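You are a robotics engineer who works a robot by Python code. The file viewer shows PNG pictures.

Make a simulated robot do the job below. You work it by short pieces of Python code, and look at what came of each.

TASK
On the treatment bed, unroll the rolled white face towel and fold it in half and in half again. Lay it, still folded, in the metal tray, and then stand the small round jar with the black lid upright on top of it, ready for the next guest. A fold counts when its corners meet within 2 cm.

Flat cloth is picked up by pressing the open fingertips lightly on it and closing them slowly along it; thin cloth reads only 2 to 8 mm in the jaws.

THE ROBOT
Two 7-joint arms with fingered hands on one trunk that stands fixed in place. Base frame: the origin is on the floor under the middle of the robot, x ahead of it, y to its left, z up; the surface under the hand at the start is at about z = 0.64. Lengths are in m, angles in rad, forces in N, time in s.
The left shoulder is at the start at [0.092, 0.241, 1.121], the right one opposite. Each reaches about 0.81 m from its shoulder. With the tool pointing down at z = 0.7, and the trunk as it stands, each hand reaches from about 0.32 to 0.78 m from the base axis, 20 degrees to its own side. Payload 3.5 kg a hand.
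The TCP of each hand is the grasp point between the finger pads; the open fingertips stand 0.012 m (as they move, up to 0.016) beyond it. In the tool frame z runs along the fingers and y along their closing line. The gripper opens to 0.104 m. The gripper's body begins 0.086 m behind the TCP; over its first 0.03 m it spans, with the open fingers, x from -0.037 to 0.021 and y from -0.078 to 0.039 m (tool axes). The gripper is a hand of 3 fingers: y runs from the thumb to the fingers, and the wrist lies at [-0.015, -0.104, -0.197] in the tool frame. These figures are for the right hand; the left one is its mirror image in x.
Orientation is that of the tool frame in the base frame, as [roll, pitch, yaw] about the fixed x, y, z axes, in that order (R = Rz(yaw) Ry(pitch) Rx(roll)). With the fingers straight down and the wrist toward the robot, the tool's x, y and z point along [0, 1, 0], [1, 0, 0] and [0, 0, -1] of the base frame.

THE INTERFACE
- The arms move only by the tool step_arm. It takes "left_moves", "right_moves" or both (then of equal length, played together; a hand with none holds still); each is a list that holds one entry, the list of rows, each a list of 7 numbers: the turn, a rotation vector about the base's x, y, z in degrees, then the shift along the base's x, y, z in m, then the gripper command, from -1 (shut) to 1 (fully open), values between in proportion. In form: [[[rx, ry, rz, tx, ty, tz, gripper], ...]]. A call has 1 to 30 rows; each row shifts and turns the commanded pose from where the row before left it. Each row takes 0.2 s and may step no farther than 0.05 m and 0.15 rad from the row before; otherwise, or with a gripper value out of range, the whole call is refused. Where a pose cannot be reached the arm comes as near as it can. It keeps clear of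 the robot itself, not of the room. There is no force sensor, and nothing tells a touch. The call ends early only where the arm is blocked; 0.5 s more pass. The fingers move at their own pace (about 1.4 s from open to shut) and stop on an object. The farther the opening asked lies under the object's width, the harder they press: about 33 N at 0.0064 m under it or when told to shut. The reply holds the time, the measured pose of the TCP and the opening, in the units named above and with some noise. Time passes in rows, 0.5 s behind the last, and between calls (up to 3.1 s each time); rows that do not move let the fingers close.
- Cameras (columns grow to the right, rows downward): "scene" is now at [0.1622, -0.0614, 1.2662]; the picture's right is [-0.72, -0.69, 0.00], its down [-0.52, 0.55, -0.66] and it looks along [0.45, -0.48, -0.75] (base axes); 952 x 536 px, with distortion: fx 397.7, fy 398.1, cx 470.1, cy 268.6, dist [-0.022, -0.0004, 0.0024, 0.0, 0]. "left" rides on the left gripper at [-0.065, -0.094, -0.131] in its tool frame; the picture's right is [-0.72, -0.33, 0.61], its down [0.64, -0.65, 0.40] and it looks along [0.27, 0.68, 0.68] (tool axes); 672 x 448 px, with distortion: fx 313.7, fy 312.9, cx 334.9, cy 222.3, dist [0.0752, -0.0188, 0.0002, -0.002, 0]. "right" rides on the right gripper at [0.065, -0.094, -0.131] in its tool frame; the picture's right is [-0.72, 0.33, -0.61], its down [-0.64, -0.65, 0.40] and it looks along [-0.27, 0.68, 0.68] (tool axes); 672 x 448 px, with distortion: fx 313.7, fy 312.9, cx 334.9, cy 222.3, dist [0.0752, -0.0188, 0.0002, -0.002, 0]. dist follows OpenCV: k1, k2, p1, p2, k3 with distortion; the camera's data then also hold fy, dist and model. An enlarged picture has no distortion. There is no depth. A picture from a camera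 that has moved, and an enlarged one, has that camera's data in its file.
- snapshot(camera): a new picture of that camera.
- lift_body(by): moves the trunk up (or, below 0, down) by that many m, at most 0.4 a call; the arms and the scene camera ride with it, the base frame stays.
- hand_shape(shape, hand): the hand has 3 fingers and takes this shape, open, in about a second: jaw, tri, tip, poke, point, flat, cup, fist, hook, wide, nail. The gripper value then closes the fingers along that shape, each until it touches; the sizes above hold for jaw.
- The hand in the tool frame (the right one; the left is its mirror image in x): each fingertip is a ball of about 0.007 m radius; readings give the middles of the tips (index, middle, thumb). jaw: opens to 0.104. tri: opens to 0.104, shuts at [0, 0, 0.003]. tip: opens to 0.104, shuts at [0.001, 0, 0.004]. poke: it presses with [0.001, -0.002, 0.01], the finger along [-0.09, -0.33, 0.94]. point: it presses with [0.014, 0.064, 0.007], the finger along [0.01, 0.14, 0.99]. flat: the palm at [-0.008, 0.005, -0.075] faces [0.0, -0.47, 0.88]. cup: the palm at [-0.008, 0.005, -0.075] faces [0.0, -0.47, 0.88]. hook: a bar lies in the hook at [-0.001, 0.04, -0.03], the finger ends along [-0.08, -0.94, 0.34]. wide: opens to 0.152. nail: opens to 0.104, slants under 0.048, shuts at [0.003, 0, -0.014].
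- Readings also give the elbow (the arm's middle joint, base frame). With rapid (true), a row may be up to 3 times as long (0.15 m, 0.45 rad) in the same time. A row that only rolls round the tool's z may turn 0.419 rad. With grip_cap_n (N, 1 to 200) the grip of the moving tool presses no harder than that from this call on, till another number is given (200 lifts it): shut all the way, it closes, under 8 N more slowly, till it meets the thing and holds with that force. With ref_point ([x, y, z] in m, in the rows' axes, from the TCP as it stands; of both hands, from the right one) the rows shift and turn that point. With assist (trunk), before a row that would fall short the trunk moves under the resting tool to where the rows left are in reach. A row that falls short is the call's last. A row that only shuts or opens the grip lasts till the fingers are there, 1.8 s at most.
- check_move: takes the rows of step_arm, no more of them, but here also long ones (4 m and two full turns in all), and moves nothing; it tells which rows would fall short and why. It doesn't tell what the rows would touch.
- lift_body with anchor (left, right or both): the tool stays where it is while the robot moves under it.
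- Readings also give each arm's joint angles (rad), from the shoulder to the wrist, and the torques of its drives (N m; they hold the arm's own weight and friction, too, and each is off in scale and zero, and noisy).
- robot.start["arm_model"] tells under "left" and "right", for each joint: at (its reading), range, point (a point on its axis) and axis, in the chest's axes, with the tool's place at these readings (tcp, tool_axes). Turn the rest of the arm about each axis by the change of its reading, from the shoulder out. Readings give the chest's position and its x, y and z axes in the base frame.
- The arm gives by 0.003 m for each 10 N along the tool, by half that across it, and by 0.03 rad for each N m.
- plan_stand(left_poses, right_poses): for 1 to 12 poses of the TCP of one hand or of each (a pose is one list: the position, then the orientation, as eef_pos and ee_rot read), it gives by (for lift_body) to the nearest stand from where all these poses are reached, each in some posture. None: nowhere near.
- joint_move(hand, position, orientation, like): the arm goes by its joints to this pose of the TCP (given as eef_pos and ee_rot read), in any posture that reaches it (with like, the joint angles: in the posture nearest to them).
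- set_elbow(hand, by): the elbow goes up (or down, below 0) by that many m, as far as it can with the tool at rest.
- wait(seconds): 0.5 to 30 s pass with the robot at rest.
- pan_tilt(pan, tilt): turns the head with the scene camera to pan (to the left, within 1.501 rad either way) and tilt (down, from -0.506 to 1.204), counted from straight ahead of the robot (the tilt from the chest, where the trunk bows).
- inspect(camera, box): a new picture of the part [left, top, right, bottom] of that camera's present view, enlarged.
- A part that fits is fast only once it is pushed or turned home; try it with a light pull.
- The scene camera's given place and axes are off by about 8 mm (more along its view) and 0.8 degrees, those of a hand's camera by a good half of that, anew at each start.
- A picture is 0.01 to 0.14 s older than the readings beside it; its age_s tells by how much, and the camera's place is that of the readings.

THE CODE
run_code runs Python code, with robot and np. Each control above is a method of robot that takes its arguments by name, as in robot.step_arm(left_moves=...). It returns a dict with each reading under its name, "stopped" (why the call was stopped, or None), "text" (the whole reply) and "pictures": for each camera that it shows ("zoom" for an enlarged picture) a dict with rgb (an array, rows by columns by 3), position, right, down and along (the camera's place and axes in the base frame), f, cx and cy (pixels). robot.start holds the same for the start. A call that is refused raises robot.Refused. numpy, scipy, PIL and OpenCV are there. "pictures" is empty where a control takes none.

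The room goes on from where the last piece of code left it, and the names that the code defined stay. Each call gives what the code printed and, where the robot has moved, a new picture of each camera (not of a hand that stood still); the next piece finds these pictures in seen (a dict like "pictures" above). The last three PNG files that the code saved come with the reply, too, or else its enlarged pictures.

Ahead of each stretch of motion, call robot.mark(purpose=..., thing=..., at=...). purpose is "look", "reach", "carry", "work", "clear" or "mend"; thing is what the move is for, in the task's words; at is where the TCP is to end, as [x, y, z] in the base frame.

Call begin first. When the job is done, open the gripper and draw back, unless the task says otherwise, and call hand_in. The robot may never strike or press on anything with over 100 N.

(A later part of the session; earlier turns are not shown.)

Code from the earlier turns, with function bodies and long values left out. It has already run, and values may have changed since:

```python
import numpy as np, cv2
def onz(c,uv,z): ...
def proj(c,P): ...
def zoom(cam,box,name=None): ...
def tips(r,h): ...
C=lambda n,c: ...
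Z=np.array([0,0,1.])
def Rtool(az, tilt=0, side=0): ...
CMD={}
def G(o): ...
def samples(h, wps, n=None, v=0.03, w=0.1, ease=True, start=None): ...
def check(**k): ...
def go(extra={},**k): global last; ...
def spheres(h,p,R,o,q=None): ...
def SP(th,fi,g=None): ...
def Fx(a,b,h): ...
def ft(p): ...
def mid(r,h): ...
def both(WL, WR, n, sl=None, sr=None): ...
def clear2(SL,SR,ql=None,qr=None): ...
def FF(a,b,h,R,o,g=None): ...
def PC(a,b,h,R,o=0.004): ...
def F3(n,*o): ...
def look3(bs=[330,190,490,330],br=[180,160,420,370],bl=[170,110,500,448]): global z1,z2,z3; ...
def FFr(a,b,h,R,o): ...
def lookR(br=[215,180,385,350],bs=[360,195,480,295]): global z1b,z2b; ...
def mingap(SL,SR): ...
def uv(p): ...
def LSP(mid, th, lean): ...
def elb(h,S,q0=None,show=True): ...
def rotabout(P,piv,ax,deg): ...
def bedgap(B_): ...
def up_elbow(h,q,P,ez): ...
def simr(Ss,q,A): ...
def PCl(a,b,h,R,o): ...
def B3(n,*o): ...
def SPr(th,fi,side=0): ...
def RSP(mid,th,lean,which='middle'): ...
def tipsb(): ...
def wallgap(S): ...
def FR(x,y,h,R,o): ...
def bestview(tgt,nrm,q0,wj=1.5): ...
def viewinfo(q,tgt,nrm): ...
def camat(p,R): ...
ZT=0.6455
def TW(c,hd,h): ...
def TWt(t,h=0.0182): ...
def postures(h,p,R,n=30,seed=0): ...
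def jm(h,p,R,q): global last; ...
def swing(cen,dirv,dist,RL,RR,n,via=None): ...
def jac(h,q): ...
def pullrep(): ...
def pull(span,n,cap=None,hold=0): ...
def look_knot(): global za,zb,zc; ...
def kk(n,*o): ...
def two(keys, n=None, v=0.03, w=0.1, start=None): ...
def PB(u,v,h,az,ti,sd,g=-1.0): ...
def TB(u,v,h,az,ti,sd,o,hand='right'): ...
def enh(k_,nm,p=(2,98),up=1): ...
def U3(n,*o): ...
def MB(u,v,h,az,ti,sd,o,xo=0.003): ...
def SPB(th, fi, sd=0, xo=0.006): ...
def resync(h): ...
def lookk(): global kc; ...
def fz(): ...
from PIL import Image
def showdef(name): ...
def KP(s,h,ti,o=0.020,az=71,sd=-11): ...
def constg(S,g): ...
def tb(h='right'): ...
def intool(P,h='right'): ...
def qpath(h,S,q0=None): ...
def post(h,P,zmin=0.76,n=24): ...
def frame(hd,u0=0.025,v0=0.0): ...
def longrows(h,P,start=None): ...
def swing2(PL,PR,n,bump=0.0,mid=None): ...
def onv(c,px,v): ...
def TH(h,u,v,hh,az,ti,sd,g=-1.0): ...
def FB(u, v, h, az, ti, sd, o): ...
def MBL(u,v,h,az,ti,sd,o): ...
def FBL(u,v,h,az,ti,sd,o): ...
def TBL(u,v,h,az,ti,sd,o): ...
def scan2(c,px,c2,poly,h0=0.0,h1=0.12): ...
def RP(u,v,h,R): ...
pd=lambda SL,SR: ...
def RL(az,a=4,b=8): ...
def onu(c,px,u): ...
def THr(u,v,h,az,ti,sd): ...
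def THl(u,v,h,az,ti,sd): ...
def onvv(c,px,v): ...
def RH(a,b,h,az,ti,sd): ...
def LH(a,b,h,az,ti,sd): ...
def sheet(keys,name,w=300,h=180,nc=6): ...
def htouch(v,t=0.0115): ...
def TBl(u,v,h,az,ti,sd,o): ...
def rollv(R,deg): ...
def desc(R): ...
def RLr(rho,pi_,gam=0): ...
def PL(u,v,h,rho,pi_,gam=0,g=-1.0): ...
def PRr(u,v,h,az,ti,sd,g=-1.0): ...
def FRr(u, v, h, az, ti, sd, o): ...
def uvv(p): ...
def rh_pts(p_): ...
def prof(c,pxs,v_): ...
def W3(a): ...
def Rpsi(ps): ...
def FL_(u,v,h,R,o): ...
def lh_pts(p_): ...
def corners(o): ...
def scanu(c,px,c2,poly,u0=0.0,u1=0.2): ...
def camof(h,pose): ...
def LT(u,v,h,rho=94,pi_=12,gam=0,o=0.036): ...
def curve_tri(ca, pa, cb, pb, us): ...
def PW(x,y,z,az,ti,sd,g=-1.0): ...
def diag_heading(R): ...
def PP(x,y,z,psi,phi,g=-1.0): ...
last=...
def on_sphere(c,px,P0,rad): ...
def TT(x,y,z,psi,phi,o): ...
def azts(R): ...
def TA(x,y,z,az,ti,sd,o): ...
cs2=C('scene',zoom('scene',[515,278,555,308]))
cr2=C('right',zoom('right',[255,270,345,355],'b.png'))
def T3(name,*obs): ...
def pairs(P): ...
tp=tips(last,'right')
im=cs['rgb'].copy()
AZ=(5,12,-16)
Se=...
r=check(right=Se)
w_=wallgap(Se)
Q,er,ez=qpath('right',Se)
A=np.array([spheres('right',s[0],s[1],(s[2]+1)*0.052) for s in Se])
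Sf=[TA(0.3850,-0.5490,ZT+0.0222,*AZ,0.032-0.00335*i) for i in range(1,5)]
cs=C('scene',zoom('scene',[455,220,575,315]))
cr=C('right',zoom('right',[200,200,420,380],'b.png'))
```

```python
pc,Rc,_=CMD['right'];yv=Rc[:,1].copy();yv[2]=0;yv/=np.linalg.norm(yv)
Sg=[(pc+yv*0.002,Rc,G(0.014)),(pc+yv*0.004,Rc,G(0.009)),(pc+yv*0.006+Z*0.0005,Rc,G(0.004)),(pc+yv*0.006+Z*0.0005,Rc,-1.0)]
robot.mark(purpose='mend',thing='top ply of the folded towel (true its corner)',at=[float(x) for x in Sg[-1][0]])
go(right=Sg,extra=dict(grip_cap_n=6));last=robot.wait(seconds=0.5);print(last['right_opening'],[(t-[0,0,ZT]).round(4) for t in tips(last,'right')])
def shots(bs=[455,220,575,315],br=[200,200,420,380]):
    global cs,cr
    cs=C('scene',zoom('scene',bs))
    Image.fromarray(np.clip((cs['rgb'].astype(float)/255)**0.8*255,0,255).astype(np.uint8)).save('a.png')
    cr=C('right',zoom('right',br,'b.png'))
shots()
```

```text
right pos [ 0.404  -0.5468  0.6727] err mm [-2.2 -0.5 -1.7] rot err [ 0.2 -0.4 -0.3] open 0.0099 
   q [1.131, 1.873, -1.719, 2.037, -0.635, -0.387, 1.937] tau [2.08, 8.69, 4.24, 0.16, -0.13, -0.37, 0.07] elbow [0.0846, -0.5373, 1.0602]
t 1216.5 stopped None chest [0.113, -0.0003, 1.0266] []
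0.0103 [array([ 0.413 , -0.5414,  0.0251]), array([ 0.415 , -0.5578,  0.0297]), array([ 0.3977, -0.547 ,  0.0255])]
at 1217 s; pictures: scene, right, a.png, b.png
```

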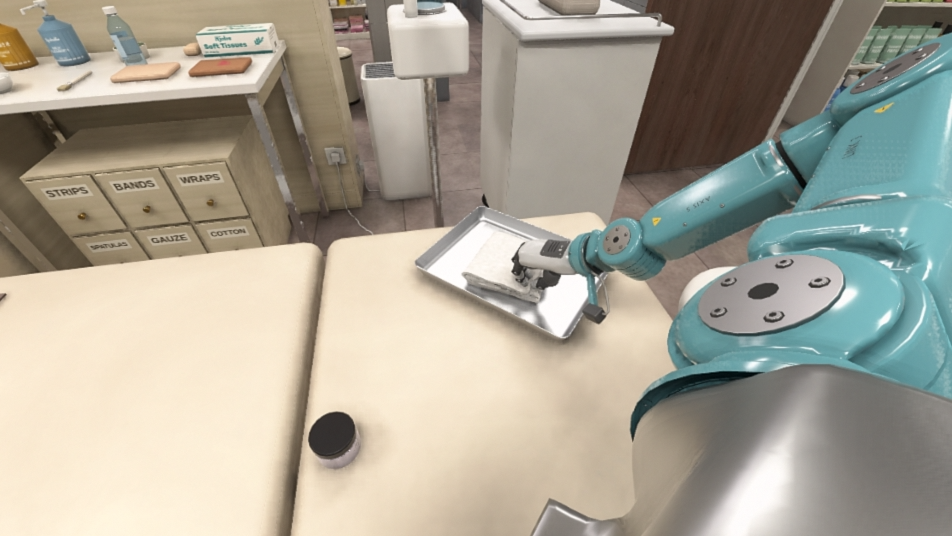

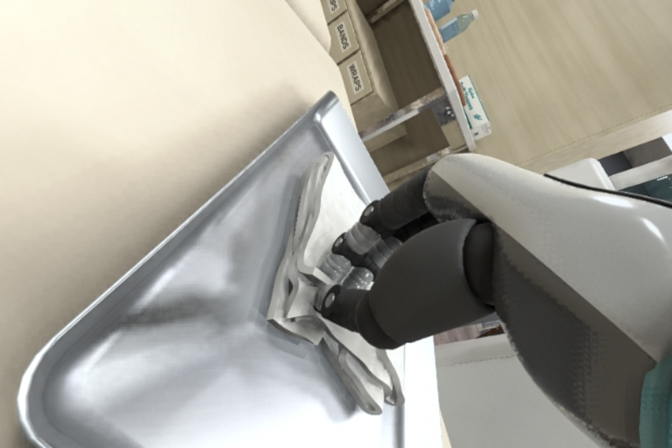

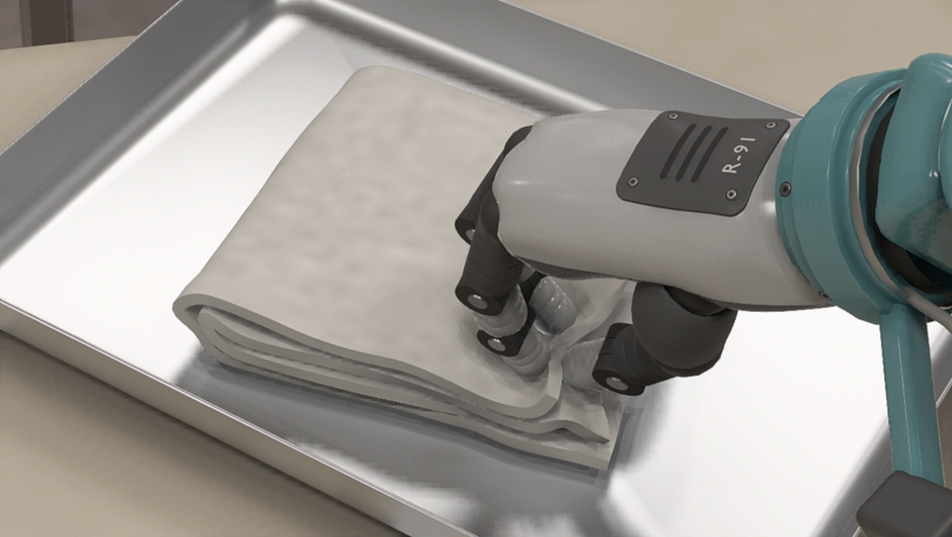

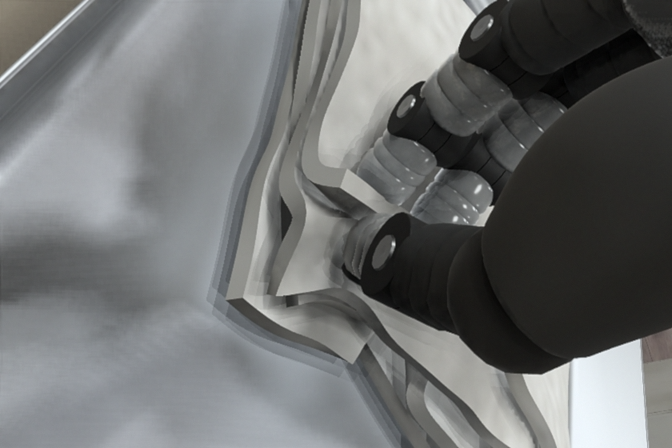

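```python
pc,Rc,_=CMD['right']
Sh=samples('right',[(pc+np.array([-0.003,-0.0005,0.012]),Rc,-1.0),(pc+np.array([-0.012,-0.002,0.019]),Rc,-1.0),(pc+np.array([-0.028,-0.005,0.021]),Rc,-1.0)],n=9)
r=check(right=Sh)
if 'every row' in r['text']:
    robot.mark(purpose='mend',thing='top ply of the folded towel (true its corner)',at=[float(x) for x in Sh[-1][0]])
    go(right=Sh);print([(t-[0,0,ZT]).round(4) for t in tips(last,'right')]);shots(br=[200,220,420,400])
```

```text
every row is in reach
right fingertips at the last pose, as now bent (base frame): [[0.386, -0.546, 0.693], [0.387, -0.563, 0.697], [0.37, -0.552, 0.693]]
right pos [ 0.378  -0.5522  0.6949] err mm [-0.2 -0.9 -0.5] rot err [ 0.2 -0.4 -0.3] open 0.0102 
   q [1.192, 1.995, -1.775, 2.1, -0.714, -0.332, 1.983] tau [1.16, 8.1, 4.41, 0.36, -0.16, -0.46, 0.1] elbow [0.0529, -0.5277, 1.0769]
t 1219.1 stopped None chest [0.113, -0.0003, 1.0266] []
[array([ 0.387 , -0.5467,  0.0473]), array([ 0.389 , -0.5631,  0.0519]), array([ 0.3717, -0.5523,  0.0477])]
at 1219 s; pictures: scene, right, a.png, b.png
```

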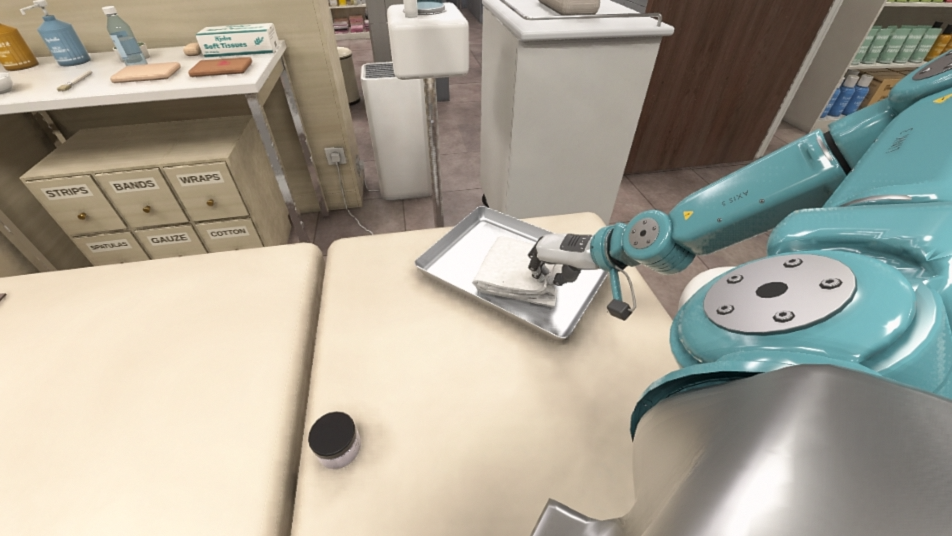

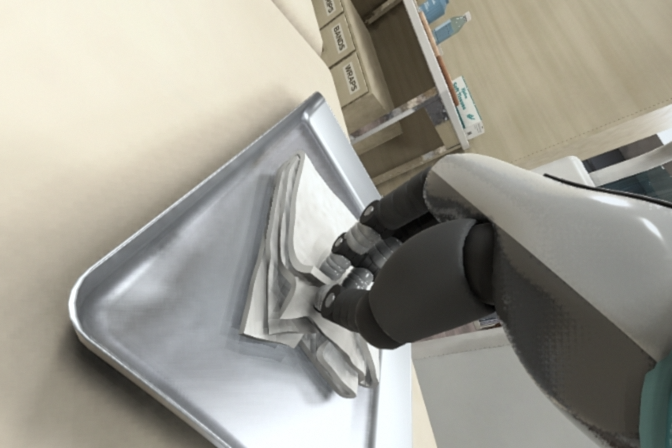

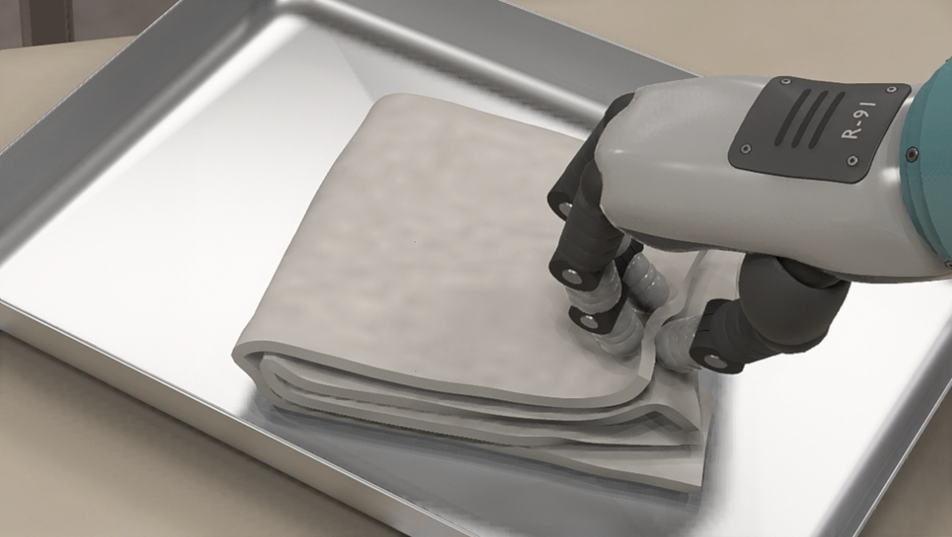

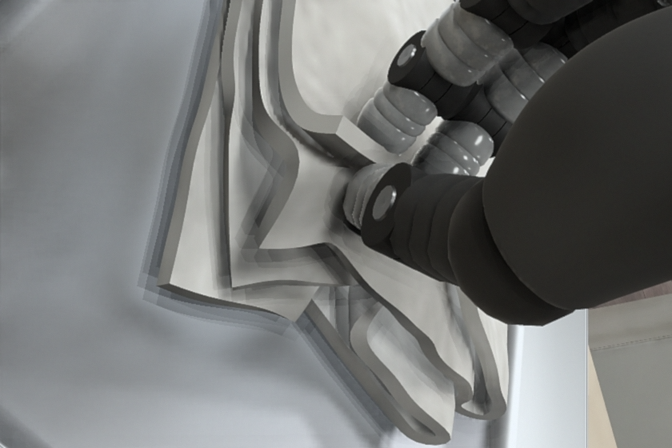

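```python
cs2=C('scene',zoom('scene',[530,278,570,312]))
Image.fromarray(np.clip((cs2['rgb'].astype(float)/255)**0.8*255,0,255).astype(np.uint8)).save('a.png')
cr2=C('right',zoom('right',[230,255,350,355],'b.png'))
```

```text
at 1219 s; pictures: a.png, b.png
```

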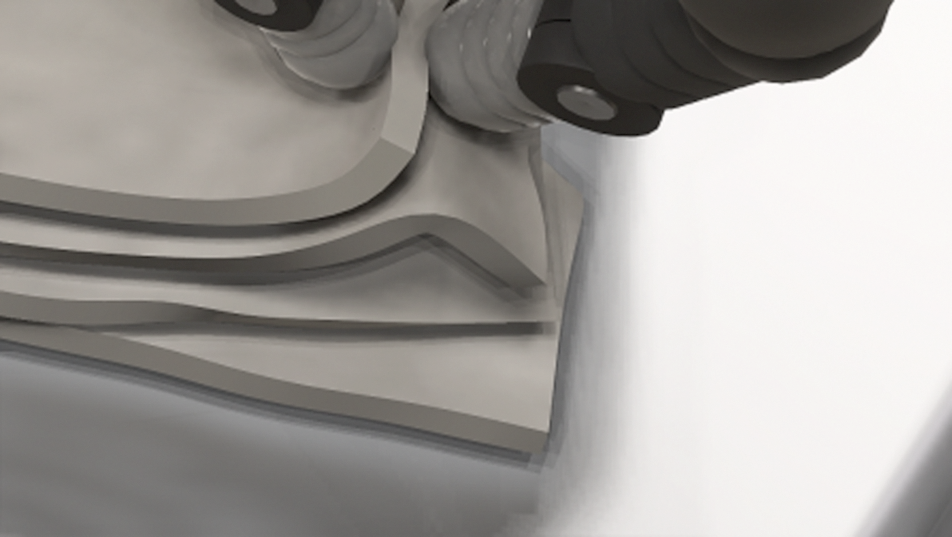

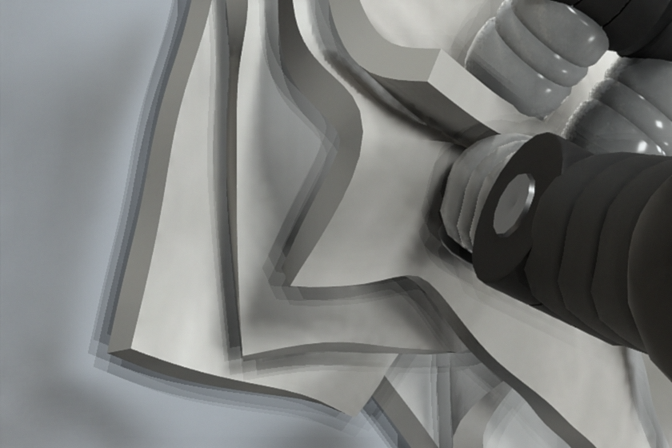

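```python
P=dict(K1=T3('K1',(cr2,(434,65)),(cs2,(397,146))),K3=T3('K3',(cr2,(290,286)),(cs2,(546,284))),K4=T3('K4',(cr2,(243,356)),(cs2,(558,322))),K2=T3('K2',(cr2,(132,348)),(cs2,(549,432))))
T3('K3 hump',(cr2,(361,120)),(cs2,(428,214)))
pairs(P)
```

```text
K1 [ 0.3735 -0.5341  0.0479]  [0.0007, 0.0007]
K3 [ 0.3569 -0.5461  0.0244]  [0.0006, 0.0006]
K4 [ 0.3574 -0.5551  0.0096]  [0.0007, 0.0007]
K2 [ 0.3526 -0.5452  0.0018]  [0.0006, 0.0006]
K3 hump [ 0.3688 -0.5351  0.0383]  [0.0005, 0.0005]
K1 K3 plan 0.0205  3d 0.0312 [0.0166 0.012  0.0235]
K1 K4 plan 0.0264  3d 0.0465 [0.0161 0.021  0.0383]
K1 K2 plan 0.0237  3d 0.0518 [0.0208 0.0112 0.0461]
K3 K4 plan 0.0090  3d 0.0173 [-0.0005  0.009   0.0147]
K3 K2 plan 0.0043  3d 0.0230 [ 0.0043 -0.0008  0.0226]
K4 K2 plan 0.0109  3d 0.0134 [ 0.0048 -0.0098  0.0079]
at 1219 s; pictures: none, as the robot has not moved
```

```python
for k,px,zs in (('bottom loop',(440,443),(0.004,0.008,0.012)),('top loop',(497,418),(0.015,0.022,0.03)),('K2 pleat',(295,321),(0.003,0.007))):
    print(k,[onz(cr,px,ZT+z).round(4).tolist() for z in zs])
print('crease hem',onz(cs,(233,353),ZT+0.022).round(4),onz(cs,(268,402),ZT+0.003).round(4),'far vertex',onz(cs,(392,95),ZT+0.015).round(4),'far edge',onz(cs,(570,135),ZT+0.02).round(4))
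print('K2 hem mid',onz(cs,(470,447),ZT+0.002).round(4))
cr3=C('right',zoom('right',[280,310,460,440],'b.png'))
sn=robot.snapshot(camera='right')['pictures']['right'];cf=C('right',sn)
cs3=C('scene',zoom('scene',[455,205,625,345]));Image.fromarray(np.clip((cs3['rgb'].astype(float)/255)**0.8*255,0,255).astype(np.uint8)).save('a.png')
```

```text
bottom loop [[0.3802, -0.6539, 0.6495], [0.3764, -0.6481, 0.6535], [0.3725, -0.6423, 0.6575]]
top loop [[0.3941, -0.6663, 0.6605], [0.3859, -0.6545, 0.6675], [0.3766, -0.641, 0.6755]]
K2 pleat [[0.3708, -0.5834, 0.6485], [0.3673, -0.5797, 0.6525]]
crease hem [ 0.4959 -0.4916  0.6675] [ 0.4843 -0.4952  0.6485] far vertex [ 0.5291 -0.6425  0.6605] far edge [ 0.4612 -0.6541  0.6655]
K2 hem mid [ 0.4205 -0.5168  0.6475]
at 1219 s; pictures: b.png, a.png
```

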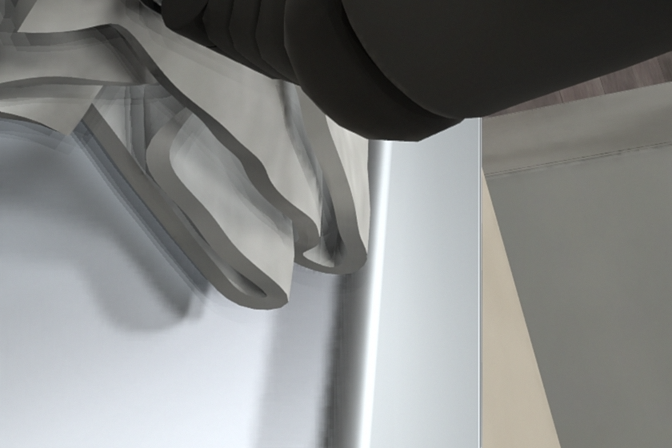

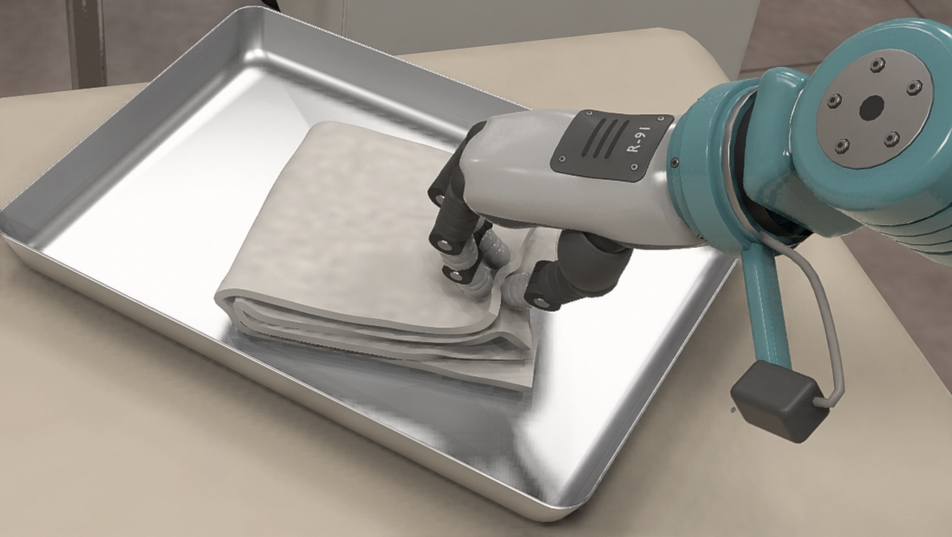

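```python
pc,Rc,_=CMD['right']
def FA(x,y,z,az,ti,sd,o):
    R=Rtool(az,ti,sd);return (np.array([x,y,z])-R@np.array([-0.0025,o/2+0.007,0.004]),R,G(o))
fm=pc+Rc@np.array([-0.0025,0.0085,0.004]);print(fm.round(4))
R1=Rtool(5,22,-16);e1=np.array([fm[0]-0.008,fm[1]-0.007,ZT+0.038])
Si=samples('right',[(e1-R1@np.array([-0.0025,0.0085,0.004]),R1,-1.0)],n=6)
Sj=[FA(e1[0]-0.0005*i,e1[1],e1[2]+0.001*i,5,22,-16,0.003+0.008*i) for i in (1,2,3)]
Sk=samples('right',[FA(e1[0]-0.002,e1[1],ZT+0.062,5,20,-16,0.036),FA(e1[0]+0.012,e1[1]-0.004,ZT+0.085,0,18,-16,0.04)],start=Sj[-1],n=7)
S=Si+Sj+Sk
r=check(right=S);w_=wallgap(S);Q,er,ez=qpath('right',S);print(Q[-1].round(2),Q[:,5].max().round(2),Q[:,6].max().round(2),er)
if 'every row' in r['text'] and w_>0.006:
    robot.mark(purpose='mend',thing='top ply of the folded towel (true its corner)',at=[float(x) for x in Si[-1][0]])
    go(right=S);print([(t-[0,0,ZT]).round(4) for t in tips(last,'right')]);shots(bs=[465,225,585,320],br=[180,260,420,440])
```

```text
[ 0.3874 -0.554   0.6941]
every row is in reach
right fingertips at the last pose, as now bent (base frame): [[0.374, -0.557, 0.723], [0.373, -0.574, 0.728], [0.357, -0.561, 0.721]]
tray gap 0.008
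[ 1.22  2.1  -1.81  2.16 -0.86 -0.41  2.16] -0.33 2.48 2.4344649712780846e-06
right pos [ 0.3629 -0.5617  0.7243] err mm [-1.9 -0.2 -0.9] rot err [-0.2 -0.2 -0.4] open 0.0378 
   q [1.283, 2.112, -1.85, 2.169, -0.831, -0.391, 2.108] tau [0.02, 6.04, 4.41, 0.34, -0.23, -0.67, 0.03] elbow [0.0194, -0.5111, 1.0879]
t 1222.7 stopped None chest [0.1153, -0.0005, 1.025] []
[array([ 0.3904, -0.5574,  0.0819]), array([ 0.389 , -0.5731,  0.0865]), array([ 0.3381, -0.5631,  0.0677])]
at 1223 s; pictures: scene, right, a.png, b.png
```

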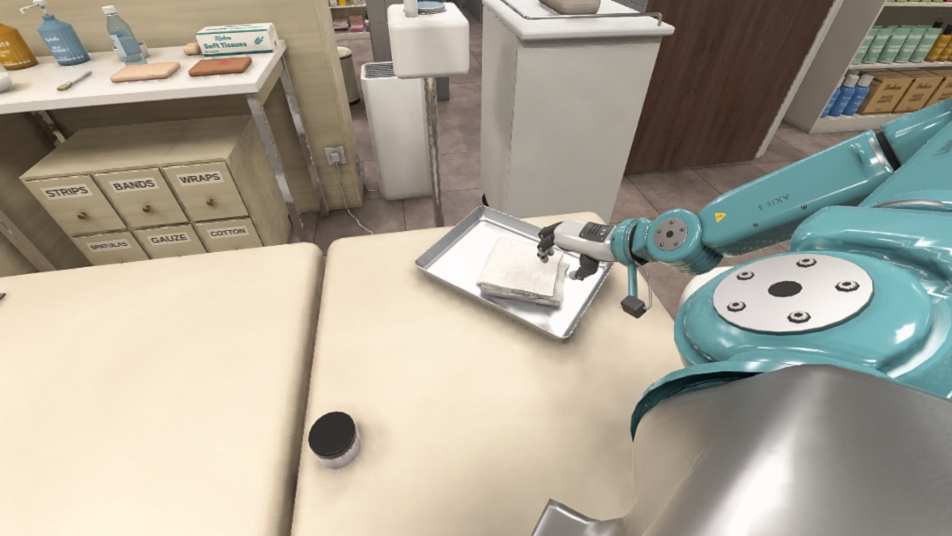

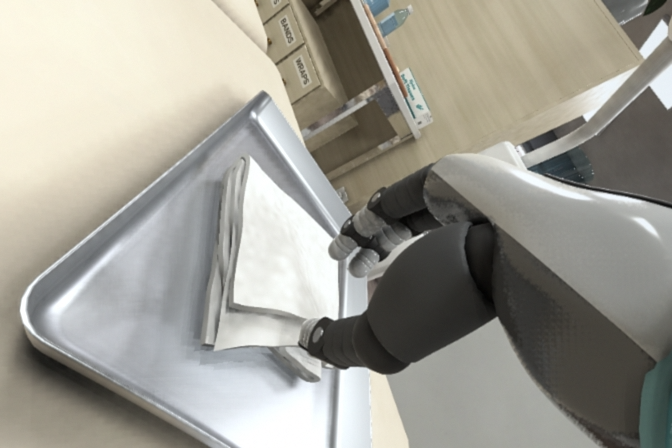

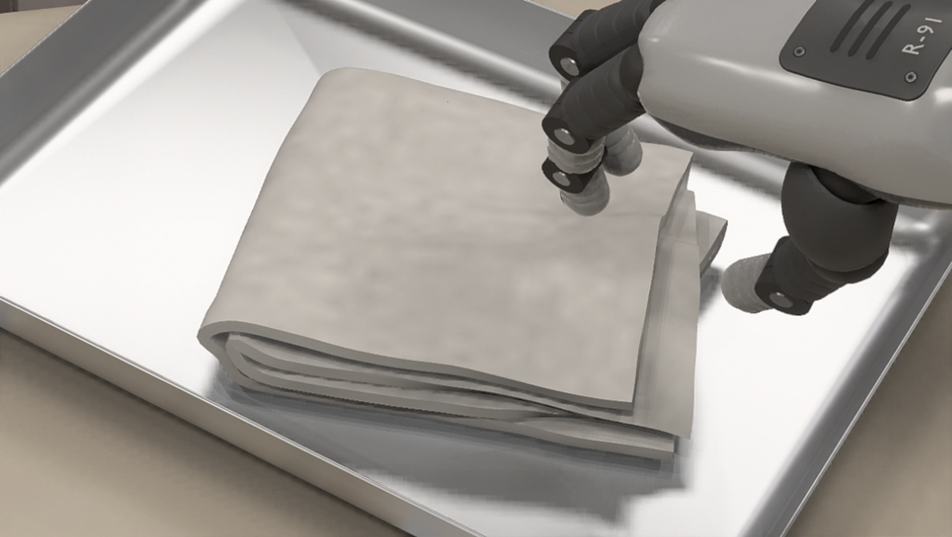

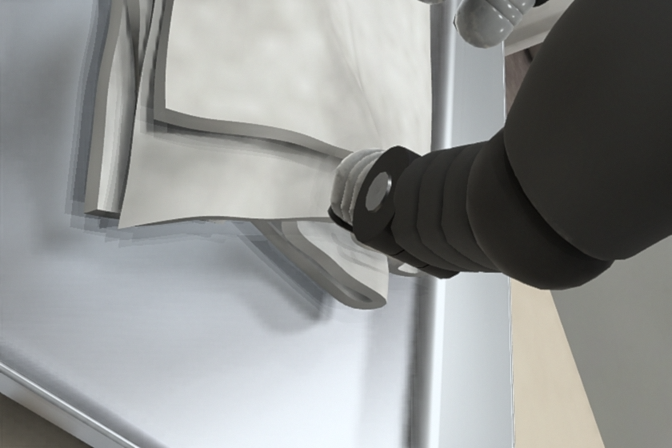

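```python
cs2=C('scene',zoom('scene',[535,285,575,315]))
Image.fromarray(np.clip((cs2['rgb'].astype(float)/255)**0.8*255,0,255).astype(np.uint8)).save('a.png')
cr2=C('right',zoom('right',[190,290,280,365],'b.png'))
```

```text
at 1223 s; pictures: a.png, b.png
```

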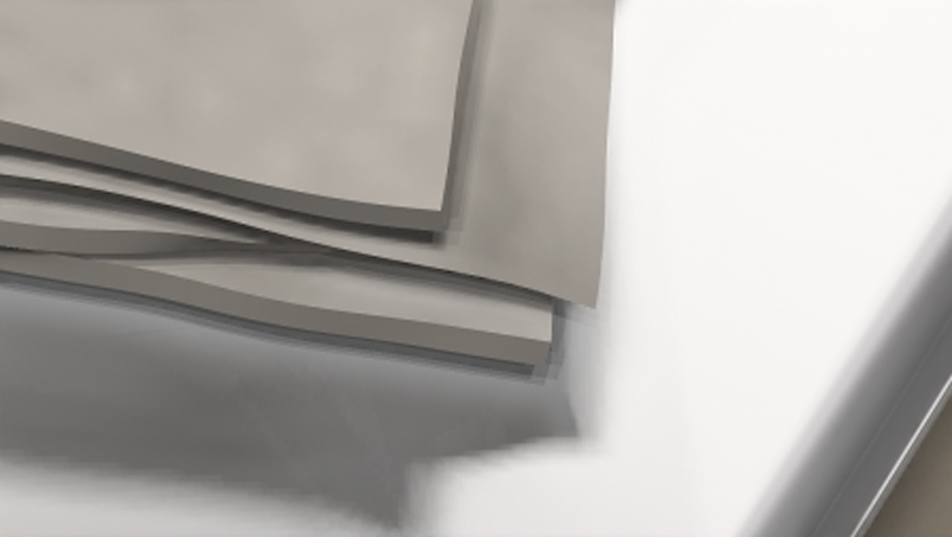

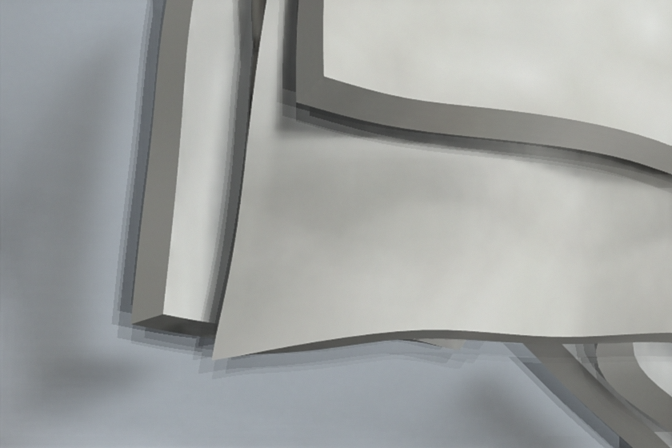

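```python
P=dict(K1=T3('K1',(cr2,(324,77)),(cs2,(442,210))),K3=T3('K3',(cr2,(216,359)),(cs2,(596,308))),K2=T3('K2',(cr2,(163,315)),(cs2,(551,341))))
pairs(P)
T3('bottom loop',(cr,(386,303)),(cs,(727,220)))
print('crease hem',onz(cs,(198,333),ZT+0.022).round(4),'far vertex',onz(cs,(335,69),ZT+0.015).round(4),'top loop',onz(cs,(692,152),ZT+0.028).round(4))
```

```text
K1 [ 0.3596 -0.5414  0.0252]  [0.0001, 0.0001]
K3 [ 0.3432 -0.5552  0.0063]  [0.0003, 0.0003]
K2 [ 0.3462 -0.5504  0.0025]  [0.0, 0.0]
K1 K3 plan 0.0214  3d 0.0285 [0.0164 0.0137 0.0189]
K1 K2 plan 0.0162  3d 0.0278 [0.0134 0.009  0.0227]
K3 K2 plan 0.0056  3d 0.0068 [-0.003  -0.0048  0.0038]
bottom loop [ 0.3753 -0.6508  0.0117]  [0.0005, 0.0005]
crease hem [ 0.4879 -0.4914  0.6675] far vertex [ 0.5283 -0.6398  0.6605] top loop [ 0.3948 -0.6572  0.6735]
at 1223 s; pictures: none, as the robot has not moved
```

```python
K2p=np.array([0.346,-0.550]);rot=np.radians(-14);Rz2=np.array([[np.cos(rot),-np.sin(rot)],[np.sin(rot),np.cos(rot)]])
th=np.array([0.425,-0.598]);K2n=np.array([0.328,-0.536]);thn=K2n+Rz2@(th-K2p);print(thn)
for az,sd in ((-8,-14),(-14,-10),(-14,-16)):
    Sa_=samples('right',[TA(0.40,-0.590,ZT+0.062,az/2,8,sd,0.052),TA(*th,ZT+0.036,az,2,sd,0.056),TA(*th,ZT+0.0225,az,2,sd,0.056)],n=12)
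    Sb_=samples('right',[TA(*thn,ZT+0.0225,az-14,2,sd,0.056)],start=Sa_[-1],n=9)
    Q,er,ez=qpath('right',Sa_+Sb_);print(az,sd,Q[11].round(2),Q[-1].round(2),Q[:,5].max().round(2),round(er,4));wallgap(Sa_+Sb_)
    A=spheres('right',Sa_[-1][0],Sa_[-1][1],0.056);print((A[[0,10,20],:3]-[0,0,ZT]).round(4).tolist())
# tray wall from the right camera: rim and floor lines at the -x end
sn=robot.snapshot(camera='right')['pictures']['right'];cf=C('right',sn)
for px in ((60,362),(130,402),(195,440)): print('rim',onz(cf,px,0.673).round(4))
cr3=C('right',zoom('right',[10,270,280,448],'b.png'))
im=cr3['rgb'].copy()
for x,z,col in ((0.318,ZT,(255,0,0)),(0.326,ZT,(0,160,0)),(0.305,0.673,(0,0,255))):
    for y in np.arange(-0.50,-0.60,-0.01):
        q=proj(cr3,np.array([x,y,z]))[0];cv2.circle(im,(int(q[0]),int(q[1])),2,col,-1)
Image.fromarray(im).save('b.png')
```

```text
[ 0.393  -0.6017]
-8 -14 [ 0.04  1.86 -0.59  1.77  0.22 -0.31  1.55] [ 0.13  1.89 -0.73  1.86  0.26 -0.5   1.71] -0.29 0.0
tray gap 0.047
[[0.4951, -0.6022, 0.0225], [0.4927, -0.6185, 0.0266], [0.425, -0.598, 0.0225]]
-14 -10 [-0.04  1.89 -0.56  1.74  0.22 -0.29  1.71] [ 0.07  1.92 -0.7   1.84  0.27 -0.47  1.87] -0.25 0.0
tray gap 0.042
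[[0.4943, -0.6094, 0.0229], [0.4902, -0.6256, 0.0259], [0.425, -0.598, 0.0225]]
-14 -16 [ 0.26  1.76 -0.7   1.8   0.44 -0.5   1.28] [ 0.31  1.8  -0.8   1.87  0.43 -0.67  1.52] -0.39 0.0
tray gap 0.042
[[0.4943, -0.6096, 0.0223], [0.4902, -0.6254, 0.027], [0.425, -0.598, 0.0225]]
rim [ 0.2945 -0.491   0.673 ]
rim [ 0.2945 -0.5181  0.673 ]
rim [ 0.2946 -0.5504  0.673 ]
at 1223 s; pictures: b.png
```

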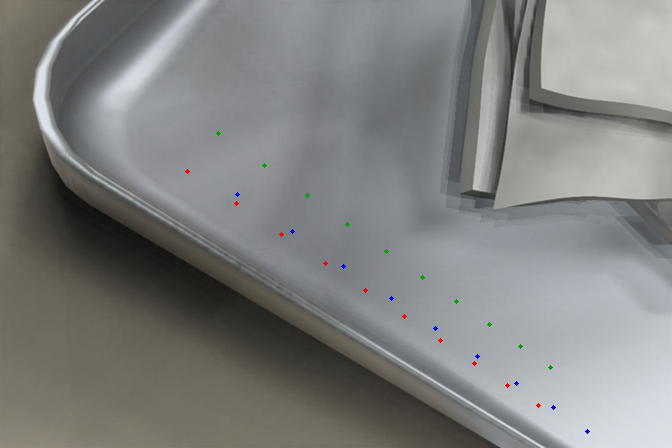

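```python
az,sd=-14,-16
K2n=np.array([0.324,-0.536]);thn=K2n+Rz2@(th-K2p)
Sa_=samples('right',[TA(0.395,-0.588,ZT+0.064,-8,9,sd,0.052),TA(*th,ZT+0.038,az,2,sd,0.056),TA(*th,ZT+0.0230,az,2,sd,0.056)],n=11)
Sb_=constg(samples('right',[TA(*thn,ZT+0.0230,az-14,2,sd,0.056)],start=Sa_[-1],n=9),Sa_[-1][2])
r=check(right=Sa_+Sb_)
if 'every row' in r['text']:
    robot.mark(purpose='mend',thing='folded towel: square it in the tray',at=[float(x) for x in Sb_[-1][0]])
    go(right=Sa_+Sb_);print([(t-[0,0,ZT]).round(4) for t in tips(last,'right')]);shots(bs=[475,225,595,330],br=[140,220,440,440])
```

```text
every row is in reach
right fingertips at the last pose, as now bent (base frame): [[0.445, -0.627, 0.668], [0.437, -0.641, 0.673], [0.395, -0.607, 0.669]]
right pos [ 0.4189 -0.6183  0.6733] err mm [-1.3 -1.   0.7] rot err [-0.2 -0.3 -0.2] open 0.0555 
   q [0.393, 1.798, -0.871, 1.883, 0.412, -0.675, 1.525] tau [4.54, 12.77, 4.59, -0.47, -0.18, -0.19, -0.01] elbow [0.1476, -0.5384, 1.0647]
t 1227.1 stopped None chest [0.1152, -0.0005, 1.025] []
[array([ 0.4528, -0.6304,  0.0238]), array([ 0.4454, -0.6451,  0.0289]), array([ 0.3865, -0.6023,  0.0233])]
at 1227 s; pictures: scene, right, a.png, b.png
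```

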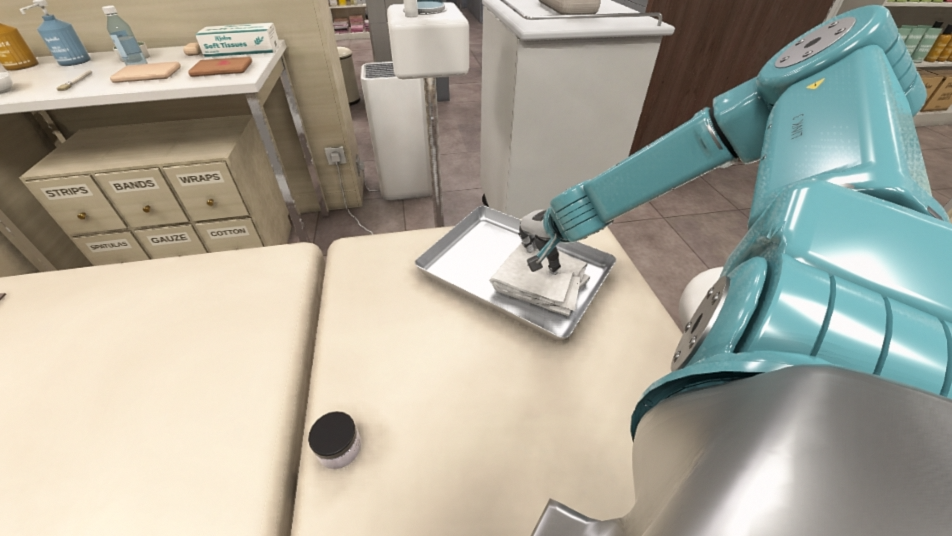

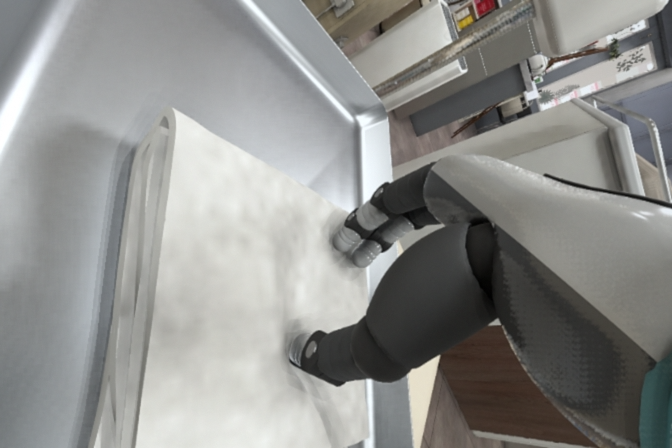

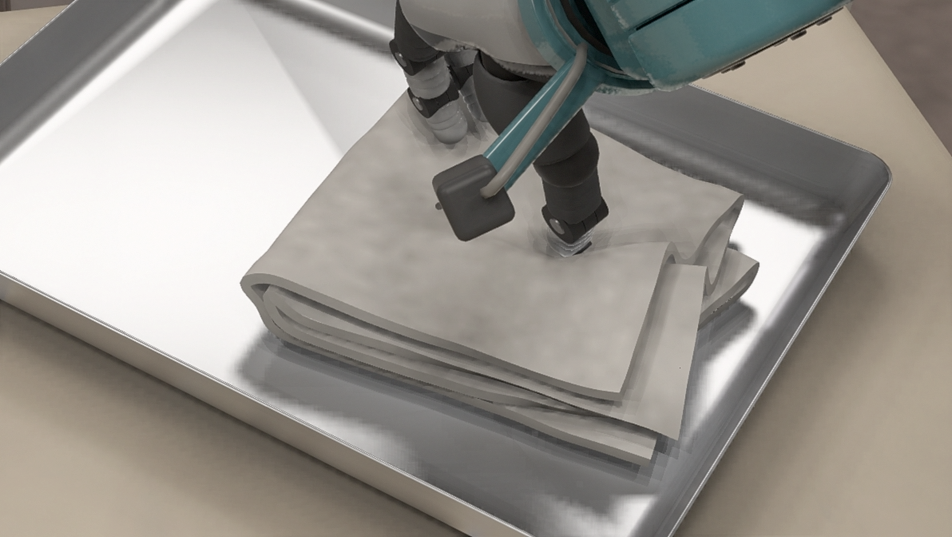

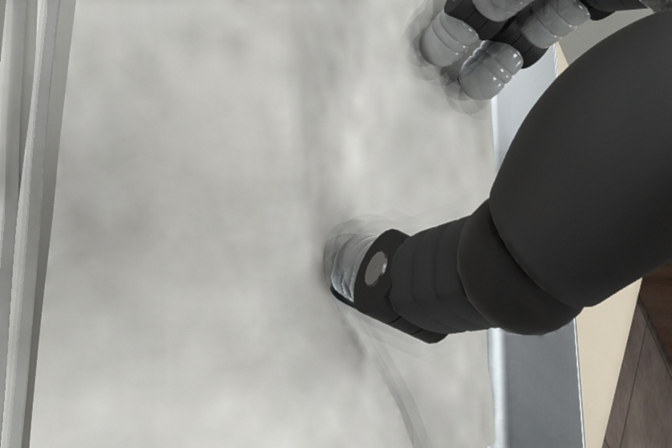

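```python
print('K2',[onz(cs,(655,436),ZT+z).round(4).tolist() for z in (0.004,0.010)])
print('K3',[onz(cs,(680,438),ZT+z).round(4).tolist() for z in (0.008,0.016,0.024)])
print('K1',[onz(cs,(621,392),ZT+z).round(4).tolist() for z in (0.025,0.032)])
print('bottom loop',onz(cs,(759,263),ZT+0.014).round(4),'crease',onz(cs,(241,283),ZT+0.022).round(4))
for px in ((720,460),(800,335),(885,200)): print('rim',onz(cs,px,0.673).round(4),onz(cs,px,0.670).round(4))
bxK=[545,268,610,342]
cs2=C('scene',zoom('scene',bxK));Image.fromarray(np.clip((cs2['rgb'].astype(float)/255)**0.8*255,0,255).astype(np.uint8)).save('a.png')
```

```text
K2 [[0.3256, -0.5477, 0.6495], [0.3243, -0.5423, 0.6555]]
K3 [[0.3174, -0.5481, 0.6535], [0.3156, -0.5408, 0.6615], [0.3139, -0.5336, 0.6695]]
K1 [[0.3385, -0.5402, 0.6705], [0.3366, -0.5337, 0.6775]]
bottom loop [ 0.3276 -0.6381  0.6595] crease [ 0.4735 -0.513   0.6675]
rim [ 0.2986 -0.5291  0.673 ] [ 0.2992 -0.5318  0.67  ]
rim [ 0.2988 -0.5977  0.673 ] [ 0.2994 -0.6008  0.67  ]
rim [ 0.2995 -0.6817  0.673 ] [ 0.3    -0.6854  0.67  ]
at 1227 s; pictures: a.png
```

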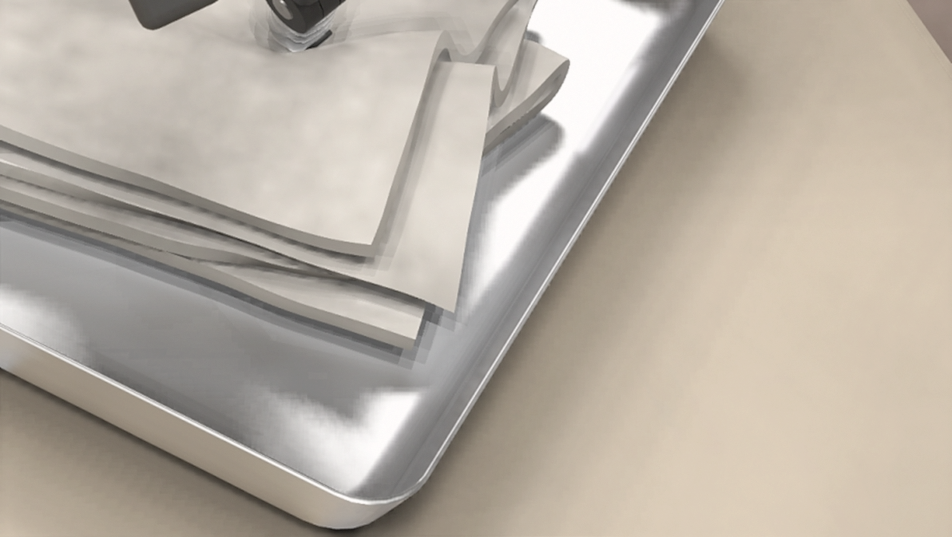

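```python
pc,Rc,gc=CMD['right']
S=constg(samples('right',[(pc+np.array([-0.016,0.001,0]),Rc,gc)],n=6),gc)
robot.mark(purpose='mend',thing='folded towel: true its corners against the tray wall',at=[float(x) for x in S[-1][0]])
go(right=S);print([(t-[0,0,ZT]).round(4) for t in tips(last,'right')])
cs2=C('scene',zoom('scene',bxK));Image.fromarray(np.clip((cs2['rgb'].astype(float)/255)**0.8*255,0,255).astype(np.uint8)).save('a.png')
```

```text
right pos [ 0.403  -0.6165  0.6732] err mm [-1.2 -0.2  0.6] rot err [-0.1 -0.4 -0.2] open 0.0562 
   q [0.412, 1.84, -0.946, 1.925, 0.339, -0.658, 1.62] tau [4.27, 12.88, 4.11, -0.53, -0.28, -0.28, 0.08] elbow [0.1431, -0.5379, 1.0769]
t 1228.6 stopped None chest [0.1152, -0.0005, 1.025] []
[array([ 0.4362, -0.6293,  0.0233]), array([ 0.4295, -0.6433,  0.0288]), array([ 0.3706, -0.6004,  0.0232])]
at 1229 s; pictures: scene, right, a.png
```

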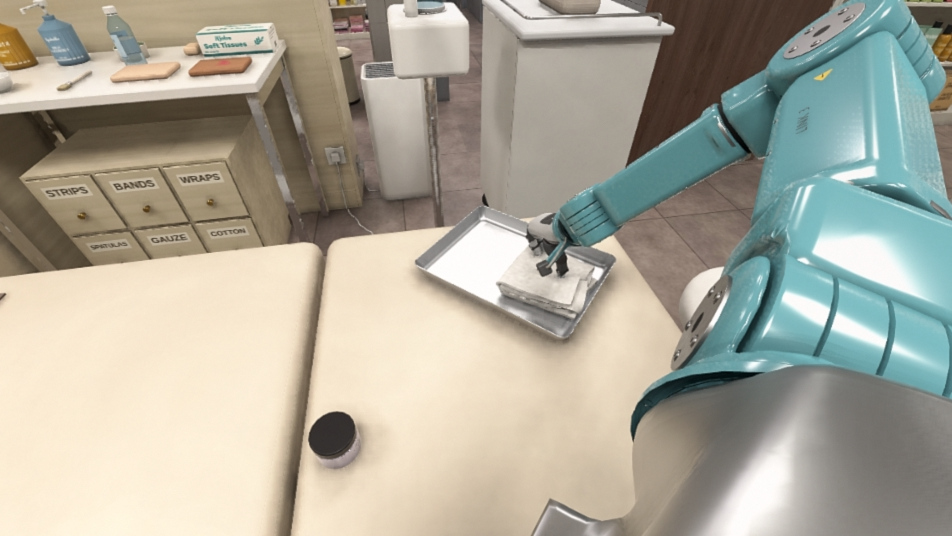

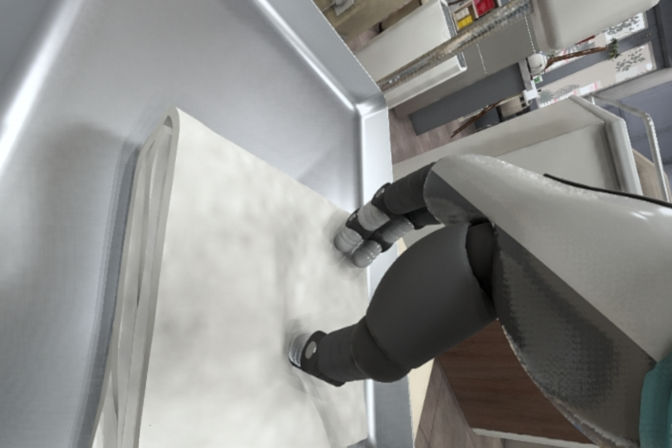

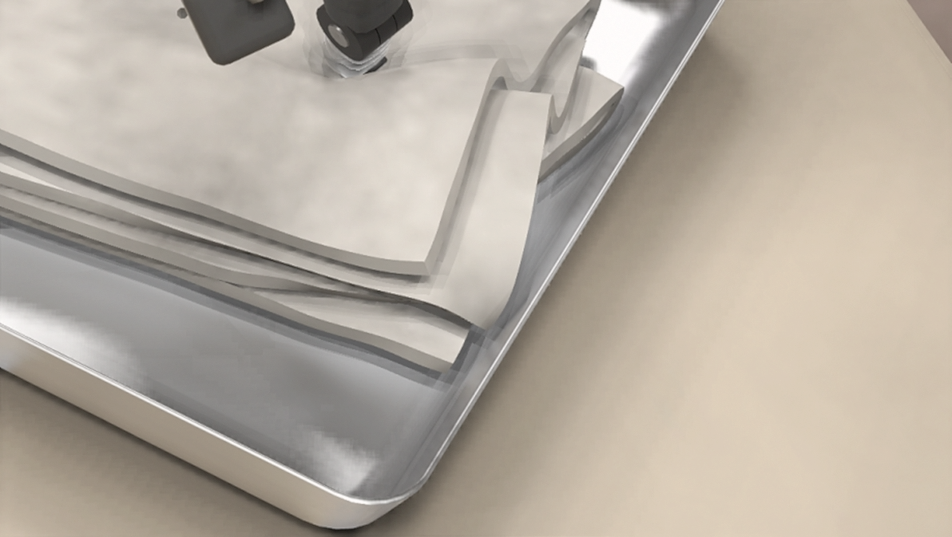

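```python
print('K2',[onz(cs2,(452,363),ZT+z).round(4).tolist() for z in (0.004,0.008)])
print('K3',[onz(cs2,(485,329),ZT+z).round(4).tolist() for z in (0.004,0.010,0.016)])
print('K1',[onz(cs2,(427,262),ZT+z).round(4).tolist() for z in (0.025,0.030,0.036)])
cs3=C('scene',zoom('scene',[556,294,592,326]));Image.fromarray(np.clip((cs3['rgb'].astype(float)/255)**0.8*255,0,255).astype(np.uint8)).save('a.png')
```

```text
K2 [[0.3122, -0.5355, 0.6495], [0.3114, -0.5319, 0.6535]]
K3 [[0.3101, -0.5498, 0.6495], [0.3089, -0.5444, 0.6555], [0.3077, -0.539, 0.6615]]
K1 [[0.3256, -0.5423, 0.6705], [0.3244, -0.5376, 0.6755], [0.323, -0.532, 0.6815]]
at 1229 s; pictures: a.png
```

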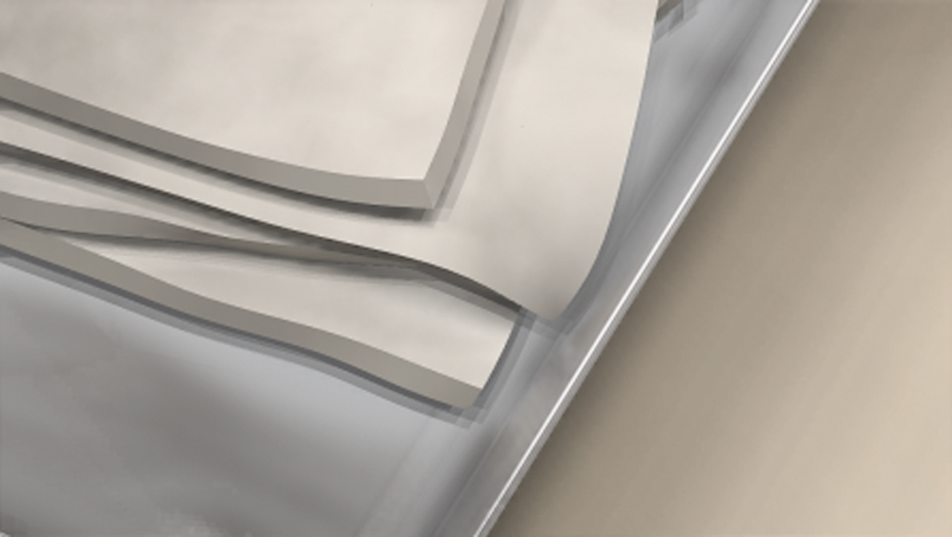

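```python
pc,Rc,gc=CMD['right']
S=constg(samples('right',[(pc+np.array([-0.006,0.0,0]),Rc,gc)],n=3),gc)
robot.mark(purpose='mend',thing='folded towel: true its corners against the tray wall',at=[float(x) for x in S[-1][0]])
go(right=S);print([(t-[0,0,ZT]).round(4) for t in tips(last,'right')])
cs2=C('scene',zoom('scene',bxK));Image.fromarray(np.clip((cs2['rgb'].astype(float)/255)**0.8*255,0,255).astype(np.uint8)).save('a.png')
# way on to the jar: where would the hand camera see the corner?
pc,Rc,gc=CMD['right']
for ps in (TA(0.355,-0.57,ZT+0.075,-15,18,-16,0.07),TA(0.35,-0.55,ZT+0.085,-10,22,-16,0.08),TA(0.36,-0.53,ZT+0.10,-15,20,-16,0.08)):
    c=camof('right',ps);print(c['position'].round(3),proj(c,np.array([0.315,-0.54,ZT+0.015])).round(0))
    S=samples('right',[(pc+Z*0.025,Rc,gc),ps],n=9);Q,er,ez=qpath('right',S);print(Q[-1].round(2),Q[:,5].max().round(2),er)
```

```text
right pos [ 0.3972 -0.617   0.6724] err mm [-1.  -0.7 -0.2] rot err [-0.1 -0.4 -0.2] open 0.0559 
   q [0.421, 1.855, -0.974, 1.939, 0.311, -0.653, 1.653] tau [4.01, 13.03, 4.11, -0.96, -0.15, -0.22, -0.01] elbow [0.1407, -0.5366, 1.08]
t 1229.7 stopped None chest [0.1152, -0.0005, 1.025] []
[array([ 0.4304, -0.6298,  0.0225]), array([ 0.4237, -0.6438,  0.028 ]), array([ 0.3648, -0.6009,  0.0224])]
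[ 0.3   -0.452  0.81 ] [[117. 481.]]
[ 0.81  2.03 -1.42  2.21 -0.38 -0.7   2.05] -0.61 1.624867576657759e-06
[ 0.283 -0.437  0.816] [[135. 495.]]
[ 0.92  2.06 -1.54  2.28 -0.57 -0.71  2.11] -0.59 2.0058875397497524e-06
[ 0.306 -0.413  0.834] [[154. 525.]]
[ 0.79  2.06 -1.33  2.37 -0.28 -0.82  1.97] -0.62 1.5840459677214207e-06
at 1230 s; pictures: scene, right, a.png
```

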